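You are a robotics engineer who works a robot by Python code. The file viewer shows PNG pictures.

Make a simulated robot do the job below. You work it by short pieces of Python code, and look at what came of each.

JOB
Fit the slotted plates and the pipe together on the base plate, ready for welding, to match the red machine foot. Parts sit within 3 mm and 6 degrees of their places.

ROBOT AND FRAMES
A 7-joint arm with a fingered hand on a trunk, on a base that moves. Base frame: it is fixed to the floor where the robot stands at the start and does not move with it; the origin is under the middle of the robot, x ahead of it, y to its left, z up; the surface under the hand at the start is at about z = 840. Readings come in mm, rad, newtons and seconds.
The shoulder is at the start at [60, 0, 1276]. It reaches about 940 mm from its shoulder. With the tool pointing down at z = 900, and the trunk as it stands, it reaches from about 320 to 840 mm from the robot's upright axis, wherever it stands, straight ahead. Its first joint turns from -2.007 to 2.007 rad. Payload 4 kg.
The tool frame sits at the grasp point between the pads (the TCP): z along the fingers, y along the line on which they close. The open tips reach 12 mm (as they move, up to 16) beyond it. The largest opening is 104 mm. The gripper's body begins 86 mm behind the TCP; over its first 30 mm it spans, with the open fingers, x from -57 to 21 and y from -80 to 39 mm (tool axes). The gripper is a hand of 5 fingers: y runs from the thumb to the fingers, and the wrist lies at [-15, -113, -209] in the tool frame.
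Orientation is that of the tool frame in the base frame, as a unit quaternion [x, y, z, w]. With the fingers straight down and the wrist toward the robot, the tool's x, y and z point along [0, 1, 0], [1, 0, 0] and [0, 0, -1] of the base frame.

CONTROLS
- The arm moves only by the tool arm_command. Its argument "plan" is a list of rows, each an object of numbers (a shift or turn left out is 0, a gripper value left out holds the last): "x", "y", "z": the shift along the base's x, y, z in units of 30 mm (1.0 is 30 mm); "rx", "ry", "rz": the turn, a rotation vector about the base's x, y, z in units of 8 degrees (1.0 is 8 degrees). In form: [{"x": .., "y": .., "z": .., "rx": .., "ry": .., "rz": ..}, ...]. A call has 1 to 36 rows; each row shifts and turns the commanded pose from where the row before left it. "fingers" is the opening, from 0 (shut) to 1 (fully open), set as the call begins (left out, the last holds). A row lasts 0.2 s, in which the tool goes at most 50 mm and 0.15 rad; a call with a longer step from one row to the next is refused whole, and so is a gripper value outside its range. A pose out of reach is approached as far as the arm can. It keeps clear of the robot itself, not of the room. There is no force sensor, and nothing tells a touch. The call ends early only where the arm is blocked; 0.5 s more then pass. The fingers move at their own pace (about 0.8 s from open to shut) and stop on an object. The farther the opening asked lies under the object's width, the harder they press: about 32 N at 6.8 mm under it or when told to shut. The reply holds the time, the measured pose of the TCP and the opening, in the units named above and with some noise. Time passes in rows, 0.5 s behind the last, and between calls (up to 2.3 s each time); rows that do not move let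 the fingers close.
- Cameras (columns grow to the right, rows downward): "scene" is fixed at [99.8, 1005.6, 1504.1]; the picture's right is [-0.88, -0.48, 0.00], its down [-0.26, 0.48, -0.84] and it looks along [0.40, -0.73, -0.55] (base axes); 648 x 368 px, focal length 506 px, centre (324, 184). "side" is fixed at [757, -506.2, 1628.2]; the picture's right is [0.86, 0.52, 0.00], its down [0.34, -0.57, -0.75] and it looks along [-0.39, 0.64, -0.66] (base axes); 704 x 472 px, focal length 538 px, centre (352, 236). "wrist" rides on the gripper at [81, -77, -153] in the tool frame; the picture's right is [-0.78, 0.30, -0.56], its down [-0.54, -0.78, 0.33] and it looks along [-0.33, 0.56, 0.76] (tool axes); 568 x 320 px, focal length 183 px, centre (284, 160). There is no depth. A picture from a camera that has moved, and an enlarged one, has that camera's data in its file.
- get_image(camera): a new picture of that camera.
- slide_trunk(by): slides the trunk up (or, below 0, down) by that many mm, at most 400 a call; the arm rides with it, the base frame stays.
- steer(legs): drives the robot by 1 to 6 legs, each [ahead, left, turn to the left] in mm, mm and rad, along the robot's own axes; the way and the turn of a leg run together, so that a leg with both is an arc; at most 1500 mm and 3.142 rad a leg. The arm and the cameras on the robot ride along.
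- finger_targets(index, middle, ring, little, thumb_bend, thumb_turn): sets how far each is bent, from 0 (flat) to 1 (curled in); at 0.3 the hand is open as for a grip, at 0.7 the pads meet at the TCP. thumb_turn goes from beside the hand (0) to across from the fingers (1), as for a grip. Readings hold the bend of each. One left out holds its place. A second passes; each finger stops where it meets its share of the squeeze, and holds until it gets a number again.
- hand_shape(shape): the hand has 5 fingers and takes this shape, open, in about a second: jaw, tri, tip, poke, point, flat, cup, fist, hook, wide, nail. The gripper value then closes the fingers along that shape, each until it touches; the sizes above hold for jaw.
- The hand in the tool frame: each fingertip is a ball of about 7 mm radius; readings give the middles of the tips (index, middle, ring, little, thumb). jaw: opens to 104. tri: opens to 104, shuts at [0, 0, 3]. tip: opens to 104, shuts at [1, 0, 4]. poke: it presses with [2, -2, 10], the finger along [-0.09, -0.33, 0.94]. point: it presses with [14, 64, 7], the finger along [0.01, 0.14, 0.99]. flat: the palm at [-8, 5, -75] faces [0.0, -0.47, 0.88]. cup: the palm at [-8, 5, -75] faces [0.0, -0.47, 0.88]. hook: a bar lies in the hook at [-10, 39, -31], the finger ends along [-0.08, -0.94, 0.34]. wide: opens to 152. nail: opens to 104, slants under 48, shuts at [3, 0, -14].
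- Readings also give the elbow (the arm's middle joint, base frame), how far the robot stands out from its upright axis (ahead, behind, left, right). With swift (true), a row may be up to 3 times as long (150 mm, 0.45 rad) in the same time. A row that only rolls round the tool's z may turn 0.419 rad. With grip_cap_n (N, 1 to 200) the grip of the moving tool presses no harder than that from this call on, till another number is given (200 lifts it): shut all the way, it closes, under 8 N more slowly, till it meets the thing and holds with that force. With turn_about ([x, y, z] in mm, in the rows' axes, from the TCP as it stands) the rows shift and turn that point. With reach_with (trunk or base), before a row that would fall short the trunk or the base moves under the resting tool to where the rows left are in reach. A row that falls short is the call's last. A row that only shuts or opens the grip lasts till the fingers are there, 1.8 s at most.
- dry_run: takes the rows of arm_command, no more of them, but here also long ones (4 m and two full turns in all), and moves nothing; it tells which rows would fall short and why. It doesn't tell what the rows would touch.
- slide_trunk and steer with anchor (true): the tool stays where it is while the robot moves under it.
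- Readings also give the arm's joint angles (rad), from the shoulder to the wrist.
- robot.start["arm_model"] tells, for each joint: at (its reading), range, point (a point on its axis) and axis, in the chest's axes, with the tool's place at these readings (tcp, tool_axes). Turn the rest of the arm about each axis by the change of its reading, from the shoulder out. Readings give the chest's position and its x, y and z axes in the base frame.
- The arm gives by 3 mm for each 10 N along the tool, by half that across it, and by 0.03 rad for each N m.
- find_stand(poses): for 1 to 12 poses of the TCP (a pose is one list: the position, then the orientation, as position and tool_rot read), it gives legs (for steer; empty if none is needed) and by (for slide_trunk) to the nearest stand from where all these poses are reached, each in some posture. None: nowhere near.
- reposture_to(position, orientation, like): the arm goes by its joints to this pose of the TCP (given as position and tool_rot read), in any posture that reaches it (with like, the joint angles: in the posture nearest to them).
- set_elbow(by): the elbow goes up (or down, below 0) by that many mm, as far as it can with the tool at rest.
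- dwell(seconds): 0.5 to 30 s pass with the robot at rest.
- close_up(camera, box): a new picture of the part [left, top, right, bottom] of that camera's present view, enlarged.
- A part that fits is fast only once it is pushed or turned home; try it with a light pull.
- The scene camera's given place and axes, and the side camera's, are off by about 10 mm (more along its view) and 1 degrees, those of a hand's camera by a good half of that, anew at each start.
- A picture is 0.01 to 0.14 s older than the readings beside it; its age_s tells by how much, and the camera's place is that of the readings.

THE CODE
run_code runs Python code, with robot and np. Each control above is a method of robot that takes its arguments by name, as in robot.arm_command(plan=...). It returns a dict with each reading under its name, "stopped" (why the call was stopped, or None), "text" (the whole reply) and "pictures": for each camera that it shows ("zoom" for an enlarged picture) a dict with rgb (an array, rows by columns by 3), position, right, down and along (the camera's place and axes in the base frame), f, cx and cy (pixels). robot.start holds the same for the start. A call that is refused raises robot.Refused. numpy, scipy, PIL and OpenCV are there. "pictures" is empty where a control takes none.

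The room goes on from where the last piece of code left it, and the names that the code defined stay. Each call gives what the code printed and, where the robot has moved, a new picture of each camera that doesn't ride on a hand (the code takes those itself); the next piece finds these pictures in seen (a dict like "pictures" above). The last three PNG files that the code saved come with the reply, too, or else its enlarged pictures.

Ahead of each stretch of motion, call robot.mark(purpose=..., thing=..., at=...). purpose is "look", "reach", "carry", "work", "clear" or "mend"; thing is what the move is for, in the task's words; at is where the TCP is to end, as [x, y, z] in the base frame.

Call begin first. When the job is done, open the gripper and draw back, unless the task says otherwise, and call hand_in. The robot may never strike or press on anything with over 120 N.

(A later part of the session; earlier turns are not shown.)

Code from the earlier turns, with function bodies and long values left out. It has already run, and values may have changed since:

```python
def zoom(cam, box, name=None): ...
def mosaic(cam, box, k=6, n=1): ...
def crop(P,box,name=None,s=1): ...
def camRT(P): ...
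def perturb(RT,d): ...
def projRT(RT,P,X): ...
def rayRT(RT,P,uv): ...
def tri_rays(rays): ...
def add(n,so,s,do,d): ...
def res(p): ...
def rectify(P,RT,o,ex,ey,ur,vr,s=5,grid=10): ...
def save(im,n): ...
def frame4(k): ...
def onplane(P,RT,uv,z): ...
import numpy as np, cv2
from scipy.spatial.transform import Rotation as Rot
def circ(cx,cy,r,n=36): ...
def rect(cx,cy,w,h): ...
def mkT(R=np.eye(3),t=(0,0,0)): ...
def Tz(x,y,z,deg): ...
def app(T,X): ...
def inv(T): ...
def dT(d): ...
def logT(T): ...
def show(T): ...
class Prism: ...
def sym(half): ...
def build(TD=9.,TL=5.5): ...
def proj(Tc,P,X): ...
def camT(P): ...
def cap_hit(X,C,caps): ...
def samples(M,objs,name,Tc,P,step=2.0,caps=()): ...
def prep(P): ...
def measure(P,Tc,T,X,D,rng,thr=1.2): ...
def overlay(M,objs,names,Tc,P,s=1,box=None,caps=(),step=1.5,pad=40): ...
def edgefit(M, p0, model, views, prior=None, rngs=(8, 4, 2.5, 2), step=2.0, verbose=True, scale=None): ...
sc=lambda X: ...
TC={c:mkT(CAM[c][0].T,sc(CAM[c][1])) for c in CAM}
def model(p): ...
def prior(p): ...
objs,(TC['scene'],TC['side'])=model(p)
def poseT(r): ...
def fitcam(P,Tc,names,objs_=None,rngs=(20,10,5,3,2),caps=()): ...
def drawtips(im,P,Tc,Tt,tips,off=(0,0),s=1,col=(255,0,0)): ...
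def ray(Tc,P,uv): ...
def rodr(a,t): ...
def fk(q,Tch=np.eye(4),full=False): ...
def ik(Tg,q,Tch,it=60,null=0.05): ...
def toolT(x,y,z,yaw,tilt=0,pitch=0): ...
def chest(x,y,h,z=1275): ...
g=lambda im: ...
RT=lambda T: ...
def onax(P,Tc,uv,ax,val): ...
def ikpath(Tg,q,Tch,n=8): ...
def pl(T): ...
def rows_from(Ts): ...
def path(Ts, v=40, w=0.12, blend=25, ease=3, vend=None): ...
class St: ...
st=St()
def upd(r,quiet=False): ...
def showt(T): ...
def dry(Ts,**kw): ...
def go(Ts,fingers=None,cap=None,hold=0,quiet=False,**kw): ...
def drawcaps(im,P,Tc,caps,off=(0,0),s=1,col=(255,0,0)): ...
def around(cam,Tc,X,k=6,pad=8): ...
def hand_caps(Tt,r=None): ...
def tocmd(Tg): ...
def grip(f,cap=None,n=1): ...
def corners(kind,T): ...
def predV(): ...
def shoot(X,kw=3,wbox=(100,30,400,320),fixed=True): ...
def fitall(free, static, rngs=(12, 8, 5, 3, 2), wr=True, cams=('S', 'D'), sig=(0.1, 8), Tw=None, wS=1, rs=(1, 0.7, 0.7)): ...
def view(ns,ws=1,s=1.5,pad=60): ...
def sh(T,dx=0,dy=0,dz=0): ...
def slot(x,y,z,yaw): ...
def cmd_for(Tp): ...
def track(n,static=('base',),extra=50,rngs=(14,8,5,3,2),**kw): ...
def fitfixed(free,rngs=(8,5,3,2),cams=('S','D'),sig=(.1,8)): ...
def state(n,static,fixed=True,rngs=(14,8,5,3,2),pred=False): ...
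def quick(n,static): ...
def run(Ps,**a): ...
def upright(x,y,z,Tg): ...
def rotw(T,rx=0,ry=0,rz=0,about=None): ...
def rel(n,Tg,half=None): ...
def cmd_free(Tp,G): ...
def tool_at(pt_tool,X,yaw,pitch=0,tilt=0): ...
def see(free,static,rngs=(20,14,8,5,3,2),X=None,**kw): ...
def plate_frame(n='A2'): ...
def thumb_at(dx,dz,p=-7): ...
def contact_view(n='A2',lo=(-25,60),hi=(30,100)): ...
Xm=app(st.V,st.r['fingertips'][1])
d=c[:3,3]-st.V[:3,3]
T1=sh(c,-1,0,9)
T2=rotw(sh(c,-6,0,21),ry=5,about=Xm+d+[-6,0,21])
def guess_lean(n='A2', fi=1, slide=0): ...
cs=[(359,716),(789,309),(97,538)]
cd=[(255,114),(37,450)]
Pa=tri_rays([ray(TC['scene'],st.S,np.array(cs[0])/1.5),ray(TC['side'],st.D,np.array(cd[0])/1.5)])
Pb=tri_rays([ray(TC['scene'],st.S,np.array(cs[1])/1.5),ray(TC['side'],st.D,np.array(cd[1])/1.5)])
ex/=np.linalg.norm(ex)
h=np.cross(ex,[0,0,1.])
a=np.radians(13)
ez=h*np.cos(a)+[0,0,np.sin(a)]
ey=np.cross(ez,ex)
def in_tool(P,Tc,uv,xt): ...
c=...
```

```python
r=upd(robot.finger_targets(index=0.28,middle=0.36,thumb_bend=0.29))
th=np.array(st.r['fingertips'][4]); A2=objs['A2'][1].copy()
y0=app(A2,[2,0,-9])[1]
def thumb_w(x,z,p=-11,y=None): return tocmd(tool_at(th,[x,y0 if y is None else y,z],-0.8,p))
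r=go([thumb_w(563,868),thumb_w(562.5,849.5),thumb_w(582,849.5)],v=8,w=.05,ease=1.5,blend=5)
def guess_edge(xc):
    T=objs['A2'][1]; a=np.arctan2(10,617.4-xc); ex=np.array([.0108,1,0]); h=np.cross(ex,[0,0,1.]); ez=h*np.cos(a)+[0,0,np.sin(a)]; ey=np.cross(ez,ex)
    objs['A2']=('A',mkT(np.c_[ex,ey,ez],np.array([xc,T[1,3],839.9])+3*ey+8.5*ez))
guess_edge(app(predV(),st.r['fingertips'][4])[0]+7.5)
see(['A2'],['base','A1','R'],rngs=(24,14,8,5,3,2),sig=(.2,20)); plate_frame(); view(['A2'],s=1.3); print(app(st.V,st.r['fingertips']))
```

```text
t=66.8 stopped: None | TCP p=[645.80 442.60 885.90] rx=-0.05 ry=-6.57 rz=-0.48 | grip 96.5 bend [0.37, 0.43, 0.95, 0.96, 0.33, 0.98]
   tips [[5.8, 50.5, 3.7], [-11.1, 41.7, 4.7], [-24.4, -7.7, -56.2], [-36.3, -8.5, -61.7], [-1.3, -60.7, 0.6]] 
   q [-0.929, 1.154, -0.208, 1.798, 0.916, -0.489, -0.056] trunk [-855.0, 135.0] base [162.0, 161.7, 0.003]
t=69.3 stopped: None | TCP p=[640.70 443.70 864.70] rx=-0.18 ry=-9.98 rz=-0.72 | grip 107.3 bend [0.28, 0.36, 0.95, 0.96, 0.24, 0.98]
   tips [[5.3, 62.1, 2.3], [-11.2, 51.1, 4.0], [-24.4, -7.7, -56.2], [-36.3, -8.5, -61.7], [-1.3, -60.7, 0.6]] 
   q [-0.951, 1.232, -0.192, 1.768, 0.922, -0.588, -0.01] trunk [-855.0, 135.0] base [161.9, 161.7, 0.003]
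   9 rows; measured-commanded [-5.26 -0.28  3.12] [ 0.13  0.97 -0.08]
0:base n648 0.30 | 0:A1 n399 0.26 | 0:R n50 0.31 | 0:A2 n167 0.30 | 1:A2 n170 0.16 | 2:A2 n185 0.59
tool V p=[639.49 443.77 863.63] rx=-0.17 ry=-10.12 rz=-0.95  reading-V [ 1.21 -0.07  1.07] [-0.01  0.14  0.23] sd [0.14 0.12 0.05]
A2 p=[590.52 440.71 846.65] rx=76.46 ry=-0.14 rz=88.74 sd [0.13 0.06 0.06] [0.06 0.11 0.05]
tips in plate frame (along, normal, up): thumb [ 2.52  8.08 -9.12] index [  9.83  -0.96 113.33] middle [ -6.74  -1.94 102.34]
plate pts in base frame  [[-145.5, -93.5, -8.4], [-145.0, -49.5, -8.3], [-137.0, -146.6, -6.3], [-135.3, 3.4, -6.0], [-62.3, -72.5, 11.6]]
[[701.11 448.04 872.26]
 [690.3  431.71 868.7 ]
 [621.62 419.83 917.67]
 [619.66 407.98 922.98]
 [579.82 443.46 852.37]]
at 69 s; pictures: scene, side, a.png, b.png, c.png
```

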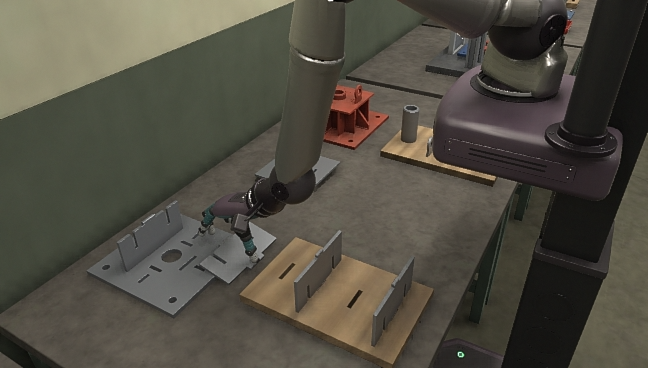

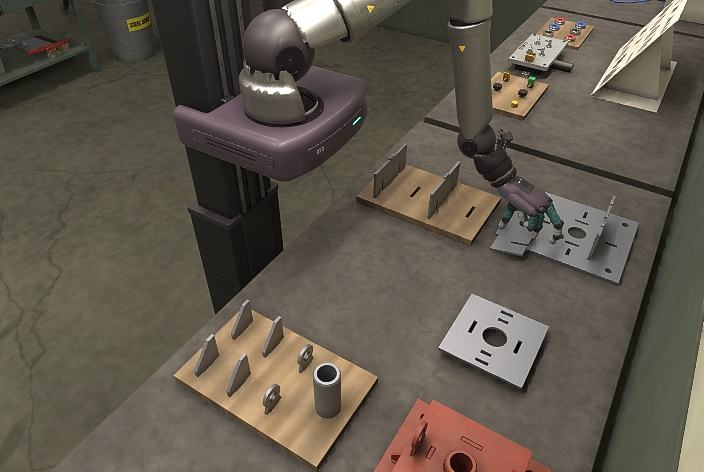

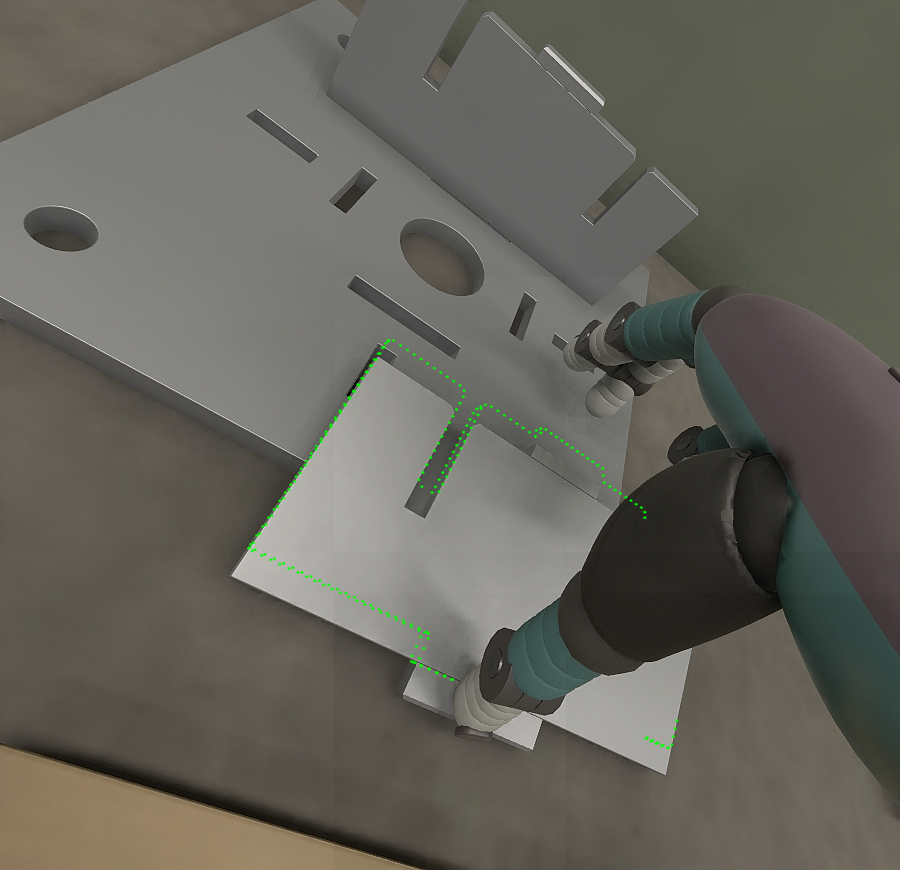

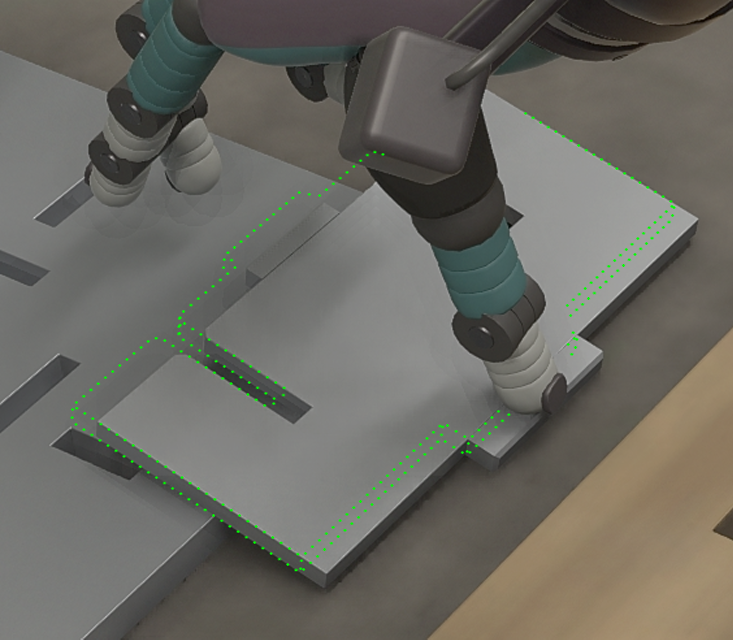

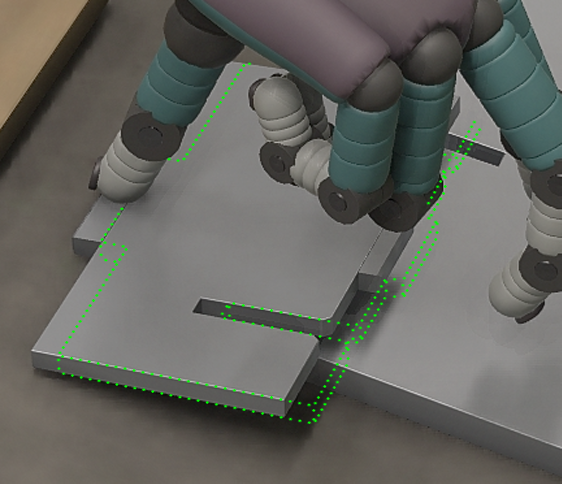

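```python
objs['A2']=('A',A2); fitall(['A2'],['base','A1','R'],rngs=(10,6,3,2)); plate_frame()
free_off=np.array([-4.5,-0.3,0.0])
def tofree(Tv):
    T=mkT(Tv[:3,:3]@st.Rfix,Tv[:3,3]-free_off); return T
st.Rfix=np.eye(3)
def thumb_w(x,z,p=-11,y=None): return tofree(tool_at(th,[x,y0 if y is None else y,z],-0.8,p))
r=go([thumb_w(578,859),thumb_w(562,857),thumb_w(562.5,847.5)],v=7,w=.05,ease=1.5,blend=4)
see(['A2'],['base','A1','R'],rngs=(10,6,3,2)); plate_frame(); print(app(st.V,st.r['fingertips']))
save(contact_view(lo=(-15,-35),hi=(30,10)),'a.png')
```

```text
0:base n661 0.32 | 0:A1 n399 0.28 | 0:R n51 0.16 | 0:A2 n340 0.37 | 1:A2 n387 0.25 | 2:A2 n295 0.39
tool V p=[639.46 443.77 863.64] rx=-0.16 ry=-10.11 rz=-0.95  reading-V [ 1.24 -0.07  1.06] [-0.02  0.13  0.23] sd [0.11 0.1  0.05]
A2 p=[583.09 440.93 844.80] rx=76.40 ry=-0.11 rz=88.63 sd [0.07 0.02 0.04] [0.04 0.06 0.03]
tips in plate frame (along, normal, up): thumb [ 2.46  8.17 -1.48] index [  9.97  -1.01 120.94] middle [ -6.62  -1.99 109.98]
plate pts in base frame  [[-153.0, -93.4, -10.3], [-152.4, -49.4, -10.2], [-144.6, -146.5, -8.2], [-142.6, 3.5, -7.9], [-69.7, -72.5, 9.9]]
t=71.3 stopped: None | TCP p=[624.10 444.90 860.70] rx=0.01 ry=-10.79 rz=-0.98 | grip 106.1 bend [0.29, 0.36, 0.95, 0.96, 0.29, 0.98]
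   tips [[6.3, 60.2, 1.6], [-11.2, 51.1, 4.0], [-24.4, -7.7, -56.2], [-36.3, -8.5, -61.7], [-1.3, -60.7, 0.6]] 
   q [-0.976, 1.239, -0.171, 1.805, 0.927, -0.646, 0.026] trunk [-855.0, 135.0] base [162.0, 161.7, 0.003]
   7 rows; measured-commanded [-2.38  0.93  1.03] [ 0.01  0.21 -0.18]
0:base n670 0.29 | 0:A1 n385 0.25 | 0:R n119 0.27 | 0:A2 n288 0.32 | 1:A2 n351 0.23 | 2:A2 n362 0.45
tool V p=[621.52 443.88 859.97] rx=0.07 ry=-10.87 rz=-1.03  reading-V [2.58 1.02 0.73] [-0.06  0.08  0.05] sd [0.11 0.11 0.06]
A2 p=[582.99 441.00 844.84] rx=76.49 ry=-0.13 rz=88.78 sd [0.07 0.02 0.04] [0.03 0.06 0.02]
tips in plate frame (along, normal, up): thumb [  2.22   7.91 -19.72] index [ 10.25   1.34 100.97] middle [-7.28 -0.63 91.84]
plate pts in base frame  [[-153.1, -93.3, -10.2], [-152.6, -49.3, -10.1], [-144.5, -146.4, -8.1], [-142.9, 3.6, -7.8], [-69.8, -72.2, 9.8]]
[[681.05 449.11 869.76]
 [672.25 431.77 865.66]
 [602.93 419.75 913.68]
 [600.89 407.87 918.91]
 [562.01 443.66 847.93]]
at 71 s; pictures: scene, side, a.png
```

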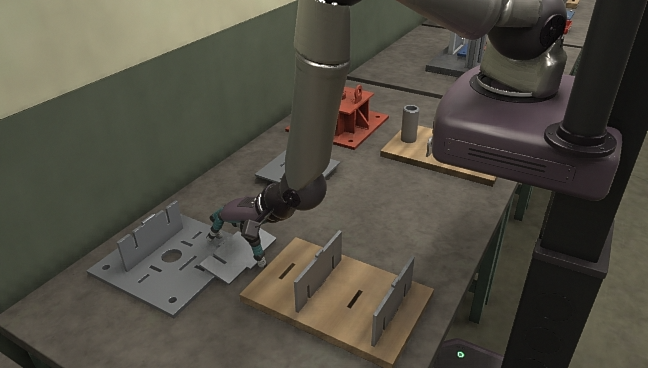

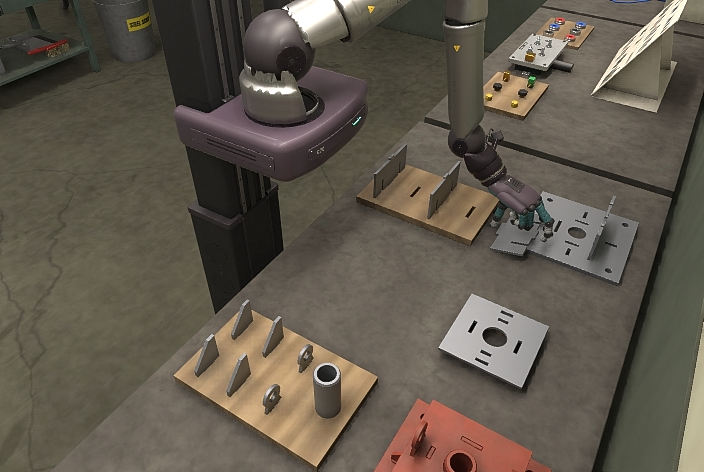

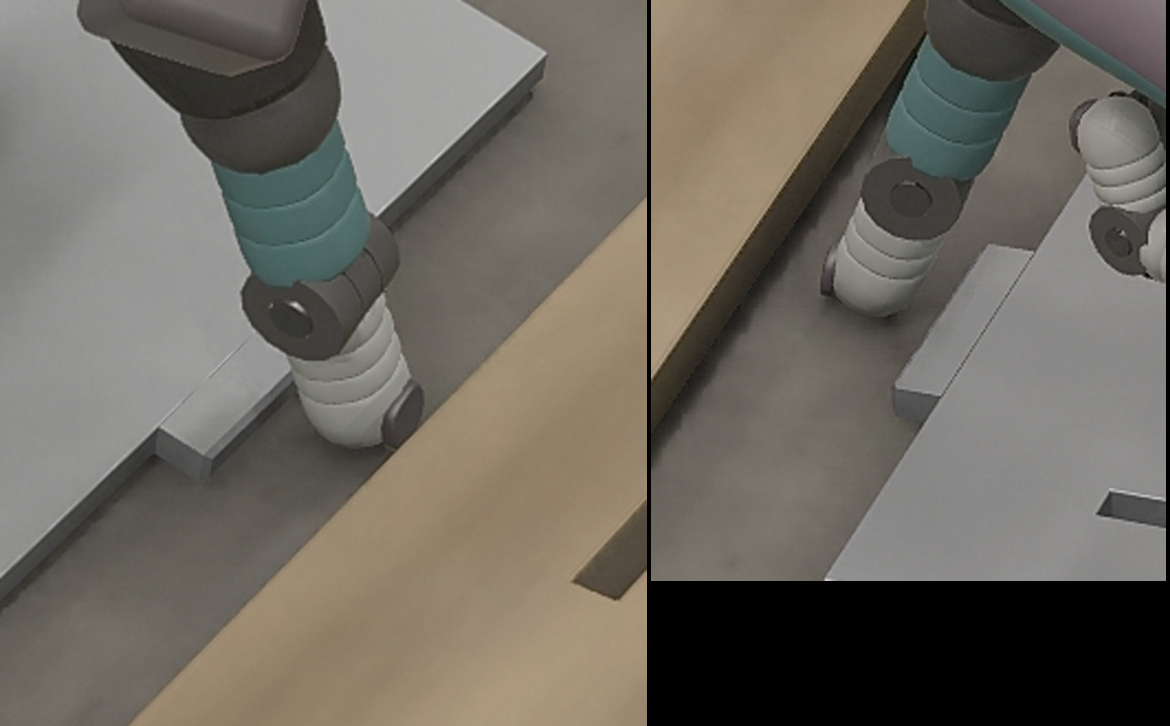

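```python
c=st.cmd.copy()
r=go([sh(c,3,0,-1.8),sh(c,19,0,-1.8)],v=5,ease=1.5,blend=2)
guess_edge(app(predV(),st.r['fingertips'][4])[0]+7.5)
see(['A2'],['base','A1','R'],rngs=(30,20,14,8,5,3,2),sig=(.2,20)); plate_frame(); view(['A2'],s=1.3); print(app(st.V,st.r['fingertips']))
```

```text
t=73.1 stopped: None | TCP p=[640.80 444.50 858.70] rx=-0.01 ry=-10.63 rz=-0.81 | grip 111.4 bend [0.28, 0.36, 0.95, 0.96, 0.34, 0.97]
   tips [[5.5, 60.5, 1.4], [-11.2, 51.1, 4.0], [-24.4, -7.7, -56.2], [-36.3, -8.5, -61.7], [-0.2, -64.5, 0.8]] 
   q [-0.948, 1.25, -0.185, 1.763, 0.911, -0.609, 0.007] trunk [-855.0, 135.0] base [162.0, 161.7, 0.003]
   6 rows; measured-commanded [-4.68  0.53  0.83] [-0.    0.37 -0.01]
0:base n635 0.31 | 0:A1 n385 0.25 | 0:R n49 0.30 | 0:A2 n348 0.43 | 1:A2 n371 0.21 | 2:A2 n338 0.37
tool V p=[639.41 443.39 858.28] rx=0.03 ry=-10.54 rz=-1.00  reading-V [1.39 1.11 0.42] [-0.03 -0.09  0.18] sd [0.11 0.1  0.04]
A2 p=[589.71 441.44 845.25] rx=74.15 ry=-0.46 rz=87.45 sd [0.06 0.02 0.04] [0.04 0.06 0.02]
tips in plate frame (along, normal, up): thumb [  2.25   4.15 -13.04] index [ 11.45  -8.03 111.16] middle [ -5.51  -9.75 102.04]
plate pts in base frame  [[-146.6, -92.6, -10.3], [-145.2, -48.6, -9.9], [-139.4, -145.9, -8.1], [-134.3, 4.0, -6.9], [-63.8, -73.5, 13.2]]
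[[699.23 447.85 867.97]
 [690.17 431.3  863.69]
 [621.14 419.27 912.12]
 [619.14 407.4  917.37]
 [576.15 444.29 845.7 ]]
at 73 s; pictures: scene, side, a.png, b.png, c.png
```

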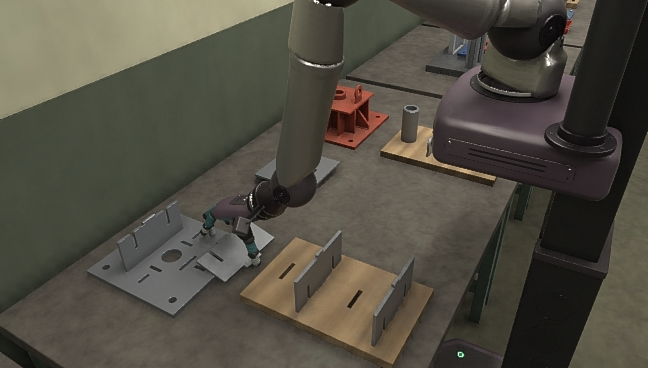

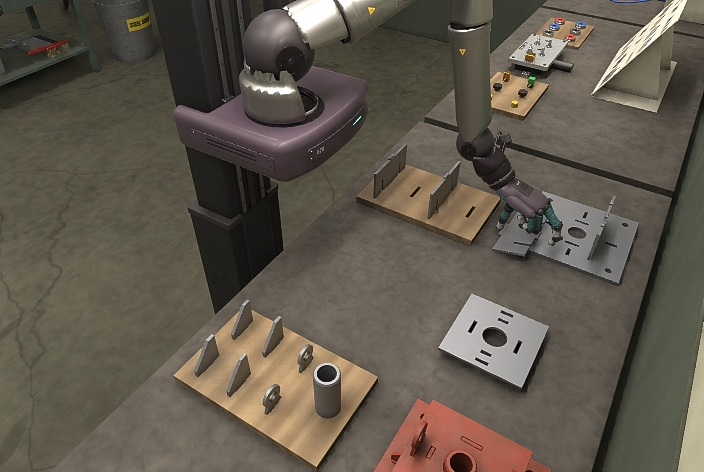

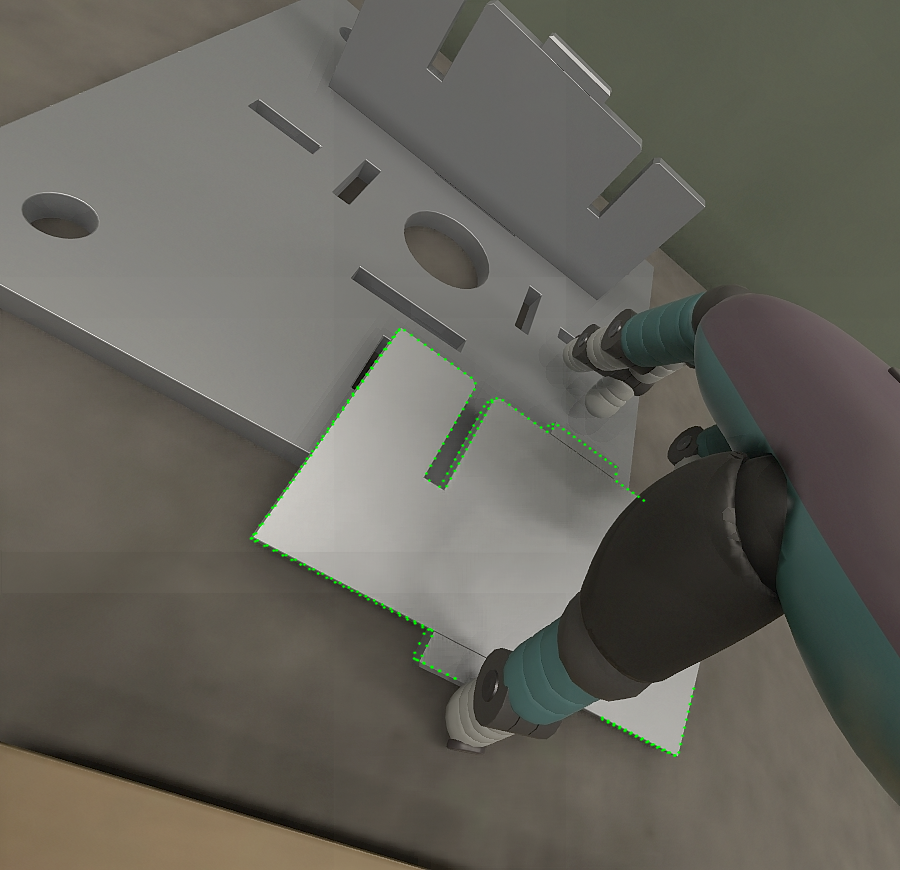

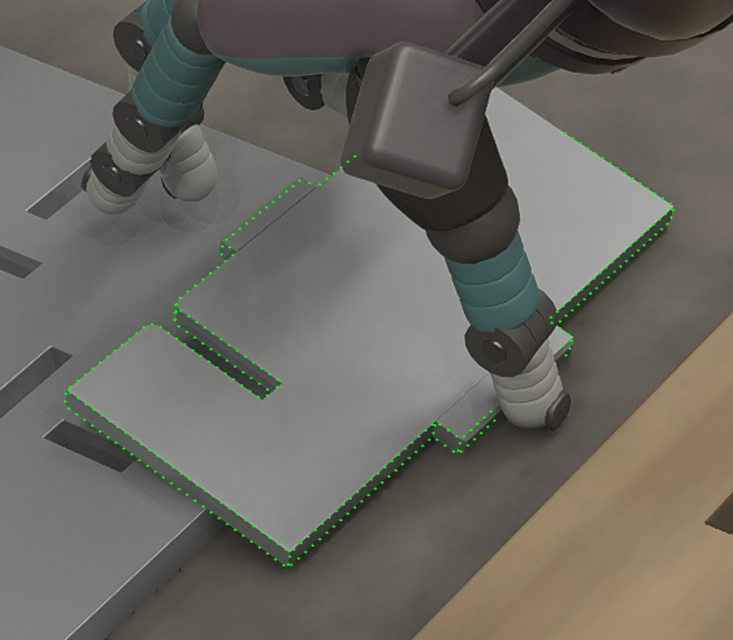

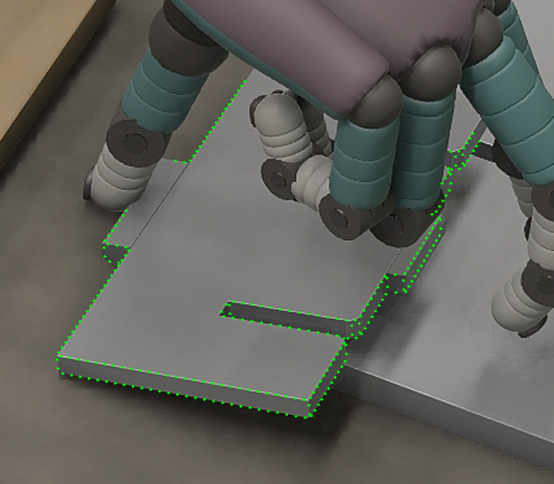

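```python
c=st.cmd.copy()
r=go([sh(c,4,-1,1.4),sh(c,18,-3,1.8)],v=5,ease=1.5,blend=2)
guess_edge(app(predV(),st.r['fingertips'][4])[0]+5.5)
see(['A2'],['base','A1'],rngs=(30,20,14,8,5,3,2),sig=(.2,20)); plate_frame(); view(['A2'],s=1.3); print(app(st.V,st.r['fingertips']))
```

```text
t=74.6 stopped: None | TCP p=[658.80 441.40 862.80] rx=0.10 ry=-10.22 rz=-1.07 | grip 114.3 bend [0.28, 0.36, 0.95, 0.96, 0.0, 0.96]
   tips [[5.5, 60.5, 1.4], [-11.2, 51.1, 4.0], [-24.4, -7.7, -56.2], [-36.3, -8.5, -61.7], [-4.4, -67.5, -3.8]] 
   q [-0.918, 1.244, -0.201, 1.731, 0.899, -0.569, -0.017] trunk [-855.0, 135.0] base [162.0, 161.7, 0.003]
   5 rows; measured-commanded [-4.68  0.43  3.13] [ 0.11  0.78 -0.25]
0:base n573 0.24 | 0:A1 n408 0.20 | 0:A2 n131 0.58 | 1:A2 n103 0.67 | 2:A2 n116 0.75
tool V p=[656.68 441.16 862.14] rx=0.08 ry=-10.22 rz=-1.09  reading-V [2.12 0.24 0.66] [0.02 0.   0.02] sd [0.16 0.16 0.09]
A2 p=[603.30 440.12 843.57] rx=66.24 ry=0.79 rz=87.86 sd [0.16 0.07 0.06] [0.07 0.1  0.06]
tips in plate frame (along, normal, up): thumb [-2.74 14.94 -8.4 ] index [  9.26 -19.82 114.72] middle [ -7.54 -20.51 105.15]
plate pts in base frame  [[-132.0, -94.0, -12.6], [-130.9, -50.0, -13.2], [-124.9, -147.1, -8.0], [-120.9, 2.8, -10.1], [-53.3, -73.6, 21.5]]
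[[716.56 445.53 871.51]
 [707.46 429.   867.26]
 [638.67 417.03 916.05]
 [636.69 405.16 921.31]
 [589.51 438.03 853.89]]
at 75 s; pictures: scene, side, a.png, b.png, c.png
```

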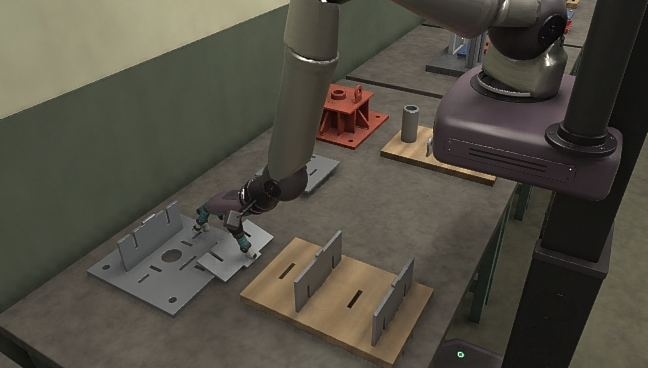

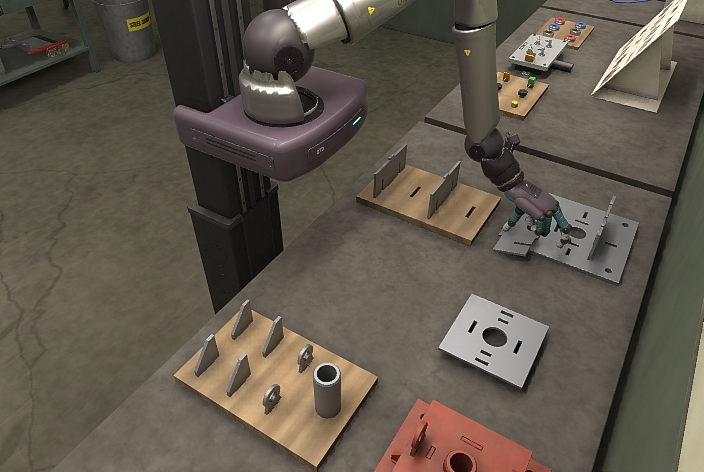

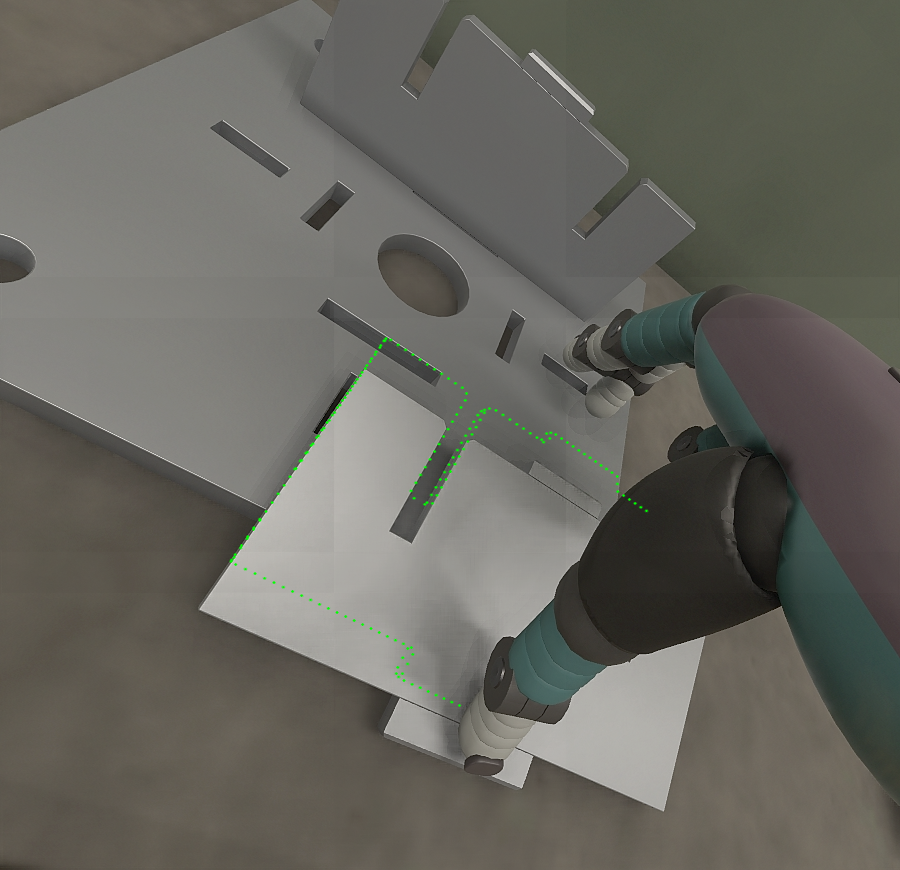

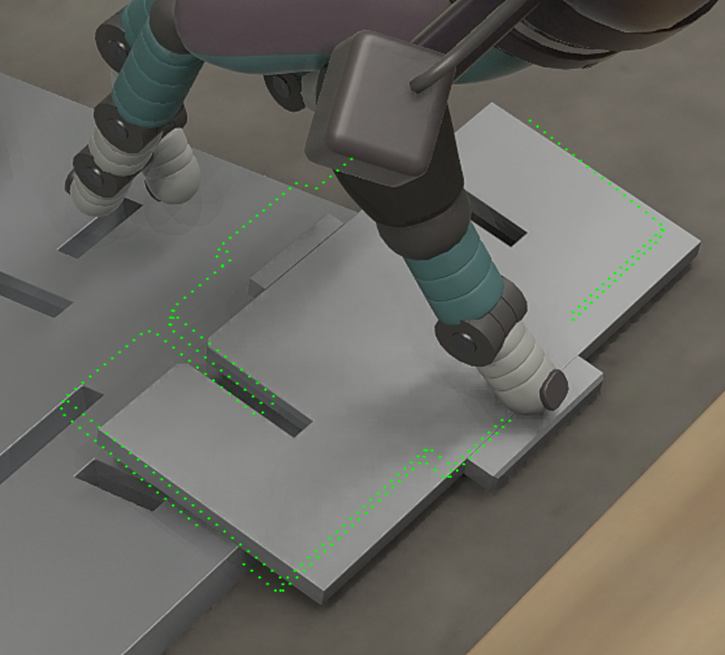

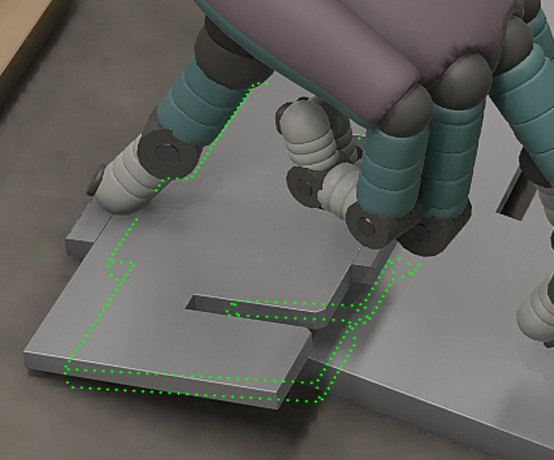

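```python
r=go([thumb_w(590,858,-12,441),thumb_w(584,868,-12,441),thumb_w(568,866,-13,440)],v=6,w=.05,ease=1.5,blend=4)
objs['A2']=('A',Tz(589.5,441.3,852.9,87.5)@mkT(Rot.from_euler('x',90,degrees=True).as_matrix()))
see(['A2'],['base','A1'],rngs=(24,14,8,5,3,2),sig=(.2,20)); plate_frame(); view(['A2'],s=1); print(app(st.V,st.r['fingertips']))
```

```text
t=76.9 stopped: None | TCP p=[629.50 440.80 881.10] rx=-0.21 ry=-12.67 rz=-1.04 | grip 97.6 bend [0.28, 0.36, 0.95, 0.96, 0.37, 1.0]
   tips [[5.5, 60.5, 1.4], [-11.2, 51.1, 4.0], [-24.4, -7.7, -56.2], [-36.3, -8.5, -61.7], [-6.3, -50.4, 3.0]] 
   q [-0.981, 1.196, -0.182, 1.843, 0.927, -0.668, 0.021] trunk [-855.0, 135.0] base [162.0, 161.7, 0.003]
   9 rows; measured-commanded [-2.02  0.02  0.86] [-0.2   0.33 -0.28]
0:base n708 0.25 | 0:A1 n440 0.17 | 0:A2 n340 0.31 | 1:A2 n364 0.32 | 2:A2 n373 0.45
tool V p=[626.64 440.08 880.11] rx=-0.02 ry=-12.81 rz=-1.11  reading-V [2.86 0.72 0.99] [-0.18  0.14  0.03] sd [0.14 0.13 0.08]
A2 p=[590.11 440.77 852.97] rx=90.01 ry=-0.02 rz=88.17 sd [0.06 0.03 0.04] [0.04 0.05 0.03]
tips in plate frame (along, normal, up): thumb [ -6.44  13.04 -11.86] index [ 6.73 39.19 95.77] middle [-10.08  34.58  87.39]
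plate pts in base frame  [[-147.1, -93.4, 0.1], [-146.2, -49.4, 0.1], [-138.9, -146.6, 0.1], [-135.7, 3.4, 0.1], [-61.3, -73.2, 0.1]]
[[686.04 444.43 892.15]
 [677.13 427.9  887.54]
 [606.21 416.09 933.21]
 [603.98 404.23 938.4 ]
 [578.05 434.72 866.01]]
at 77 s; pictures: scene, side, a.png, b.png, c.png
```

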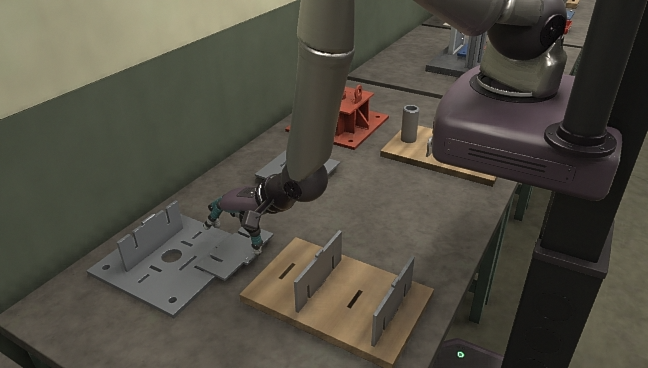

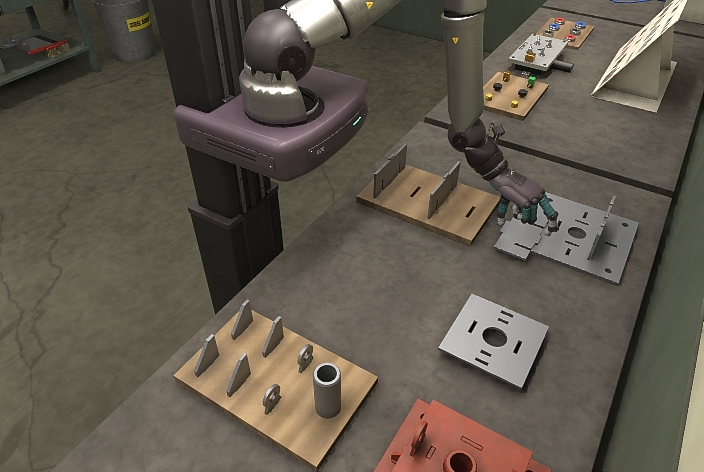

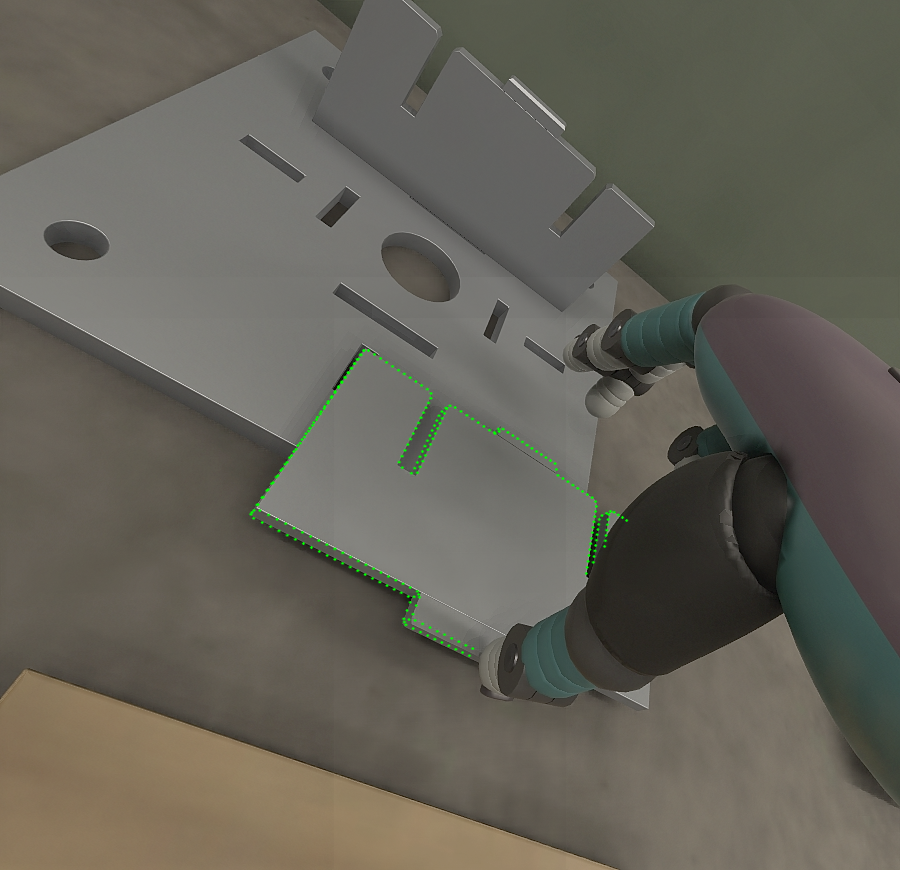

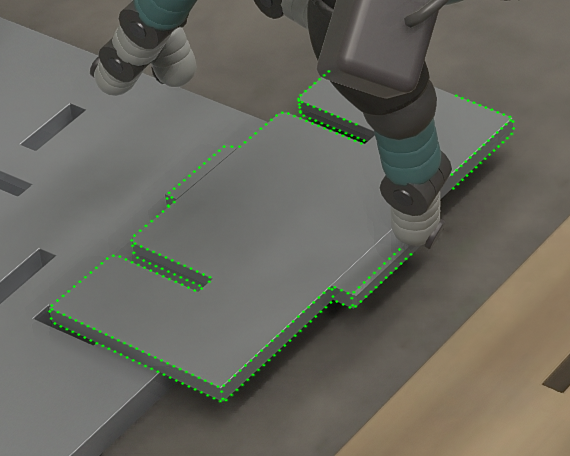

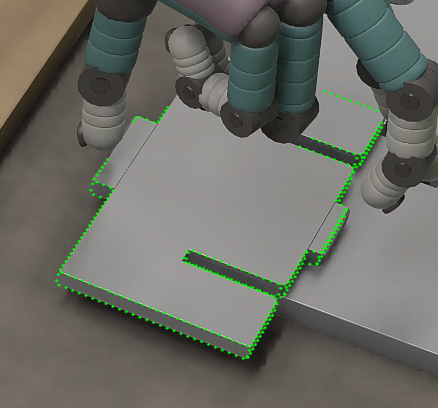

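```python
th=np.array([-.8,-57.5,2.2])
r=go([thumb_w(566,865,-11,438.5),thumb_w(567,853.3,-11,438.5),thumb_w(590.5,853.3,-11,438.5)],fingers=0.96,v=6,w=.05,ease=1.5,blend=4)
objs['A2']=('A',sh(objs['A2'][1],13))
see(['A2'],['base','A1'],rngs=(20,14,8,5,3,2),sig=(.2,20)); plate_frame(); view(['A2'],s=1); print(app(st.V,st.r['fingertips']))
```

```text
t=79.2 stopped: None | TCP p=[649.20 438.10 868.90] rx=0.10 ry=-11.04 rz=-1.07 | grip 96.3 bend [0.32, 0.32, 0.95, 0.96, 0.34, 0.97]
   tips [[8.3, 56.8, 3.8], [-8.7, 57.1, 4.2], [-24.4, -7.7, -56.2], [-36.3, -8.5, -61.7], [0.8, -58.1, 1.6]] 
   q [-0.929, 1.227, -0.188, 1.777, 0.89, -0.611, 0.009] trunk [-855.0, 135.0] base [162.0, 161.7, 0.003]
   8 rows; measured-commanded [-1.83 -0.72  2.47] [ 0.1  -0.04 -0.25]
0:base n606 0.23 | 0:A1 n411 0.19 | 0:A2 n309 0.26 | 1:A2 n346 0.37 | 2:A2 n355 0.41
tool V p=[646.67 438.06 867.11] rx=0.20 ry=-11.01 rz=-1.15  reading-V [2.53 0.04 1.79] [-0.1  -0.03  0.07] sd [0.13 0.13 0.08]
A2 p=[605.73 441.17 852.96] rx=89.97 ry=-0.01 rz=88.49 sd [0.06 0.03 0.04] [0.04 0.05 0.03]
tips in plate frame (along, normal, up): thumb [ -1.57   1.49 -15.72] index [ 6.65 21.25 97.44] middle [-10.35  20.85  97.93]
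plate pts in base frame  [[-131.4, -92.9, 0.1], [-130.7, -48.9, 0.1], [-122.8, -146.0, 0.0], [-120.5, 4.0, 0.1], [-45.7, -72.2, 0.1]]
[[703.3  445.24 874.26]
 [703.34 428.23 873.86]
 [627.9  413.84 920.72]
 [625.83 401.96 925.92]
 [589.97 440.01 854.44]]
at 79 s; pictures: scene, side, a.png, b.png, c.png
```

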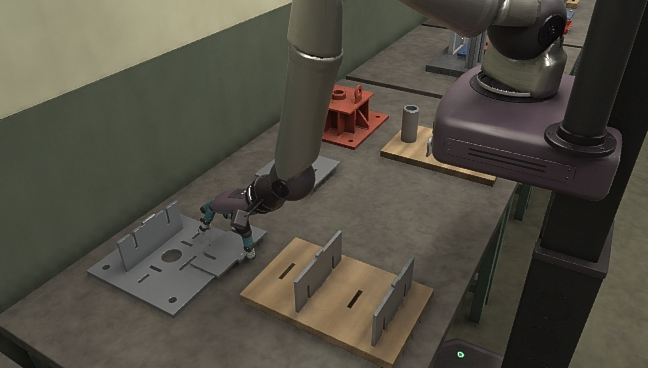

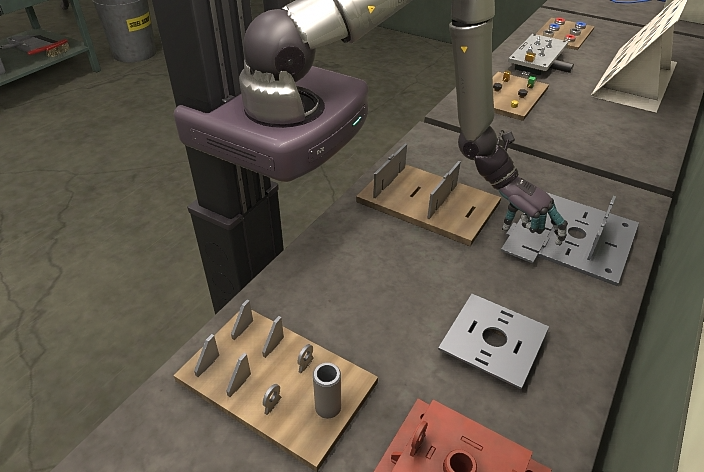

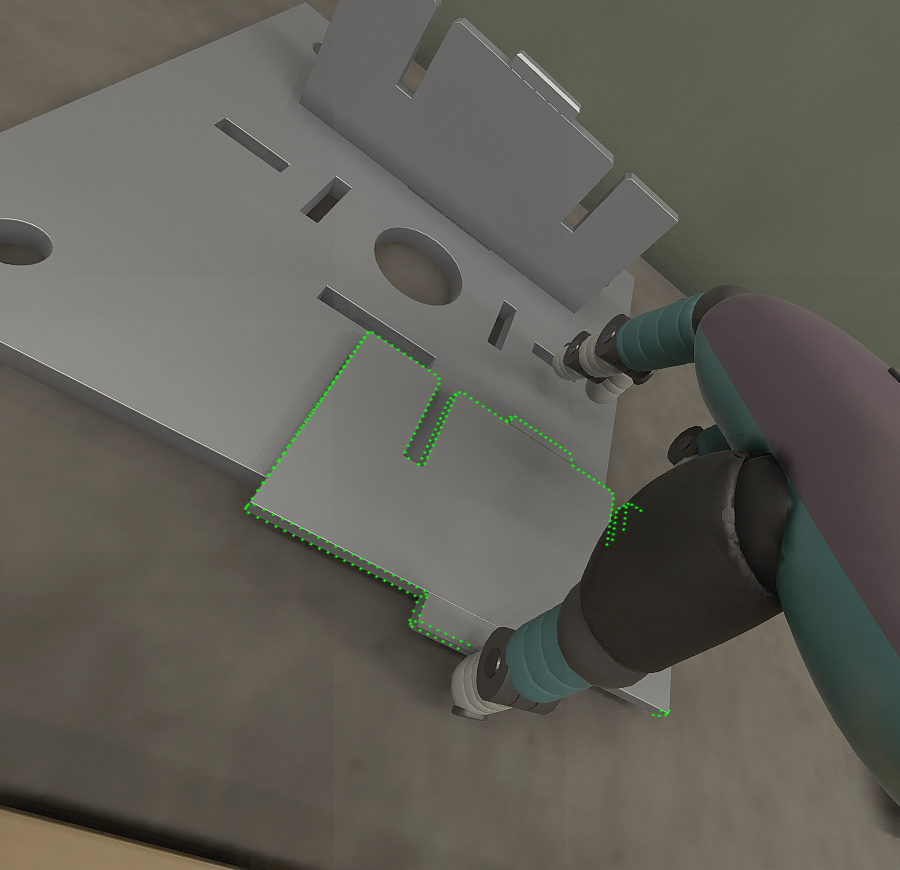

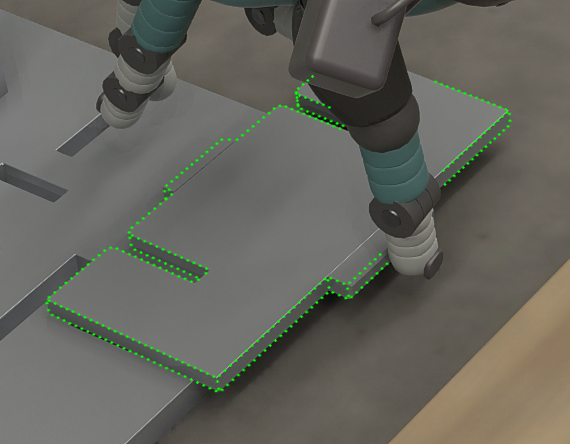

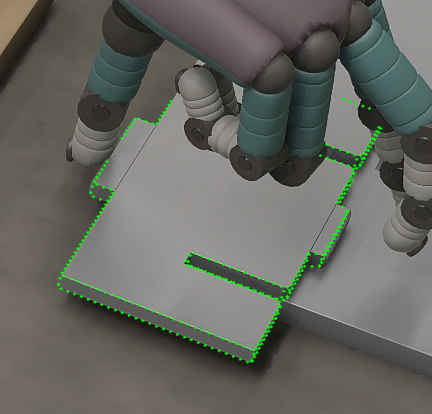

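```python
A2=objs['A2'][1].copy(); th=np.array([0,-57.5,2.2]); xe=617.4; yy=444
Ts=[thumb_w(587,856,-11,439),thumb_w(589,868,-11,441),thumb_w(xe-14.5,868,-11,yy),thumb_w(xe-14.5,862,-11,yy),thumb_w(xe-18.7,853.5,-11.3,yy),thumb_w(xe-21.2,846.5,-11.6,yy)]
r=go(Ts,v=6,w=.05,ease=1.5,blend=4)
E0=app(A2,[0,-3,11.7]); objs['A2']=('A',rotw(A2,*( -29*A2[:3,0]),about=E0))
see(['A2'],['base','A1'],rngs=(30,20,14,8,5,3,2),sig=(.2,20)); plate_frame(); view(['A2'],s=1.3); print(app(st.V,st.r['fingertips']))
```

```text
t=82.0 stopped: None | TCP p=[654.20 444.30 864.40] rx=-0.06 ry=-10.71 rz=-1.13 | grip 97.0 bend [0.32, 0.32, 0.95, 0.96, 0.34, 0.97]
   tips [[8.3, 56.8, 3.8], [-8.7, 57.1, 4.2], [-24.4, -7.7, -56.2], [-36.3, -8.5, -61.7], [-1.4, -59.4, 1.3]] 
   q [-0.93, 1.241, -0.192, 1.745, 0.916, -0.593, -0.019] trunk [-855.0, 135.0] base [162.0, 161.7, 0.003]
   11 rows; measured-commanded [-2.38  0.78  4.18] [-0.04  0.89 -0.34]
0:base n602 0.21 | 0:A1 n404 0.19 | 0:A2 n304 0.46 | 1:A2 n399 0.21 | 2:A2 n265 0.45
tool V p=[651.40 443.41 863.98] rx=0.09 ry=-10.85 rz=-1.19  reading-V [2.8  0.89 0.42] [-0.14  0.14  0.03] sd [0.12 0.1  0.06]
A2 p=[599.14 441.09 845.80] rx=67.84 ry=-0.02 rz=89.07 sd [0.07 0.02 0.04] [0.04 0.06 0.02]
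tips in plate frame (along, normal, up): thumb [ 2.04  7.52 -3.29] index [ 11.23 -17.73 110.2 ] middle [ -5.77 -18.17 110.34]
plate pts in base frame  [[-135.9, -93.1, -10.4], [-135.7, -49.1, -10.4], [-127.5, -146.2, -6.9], [-126.7, 3.8, -6.9], [-56.7, -71.6, 21.8]]
[[708.06 450.55 870.95]
 [708.08 433.54 870.59]
 [632.76 419.31 917.69]
 [630.7  407.44 922.92]
 [593.29 443.22 851.52]]
at 82 s; pictures: scene, side, a.png, b.png, c.png
```

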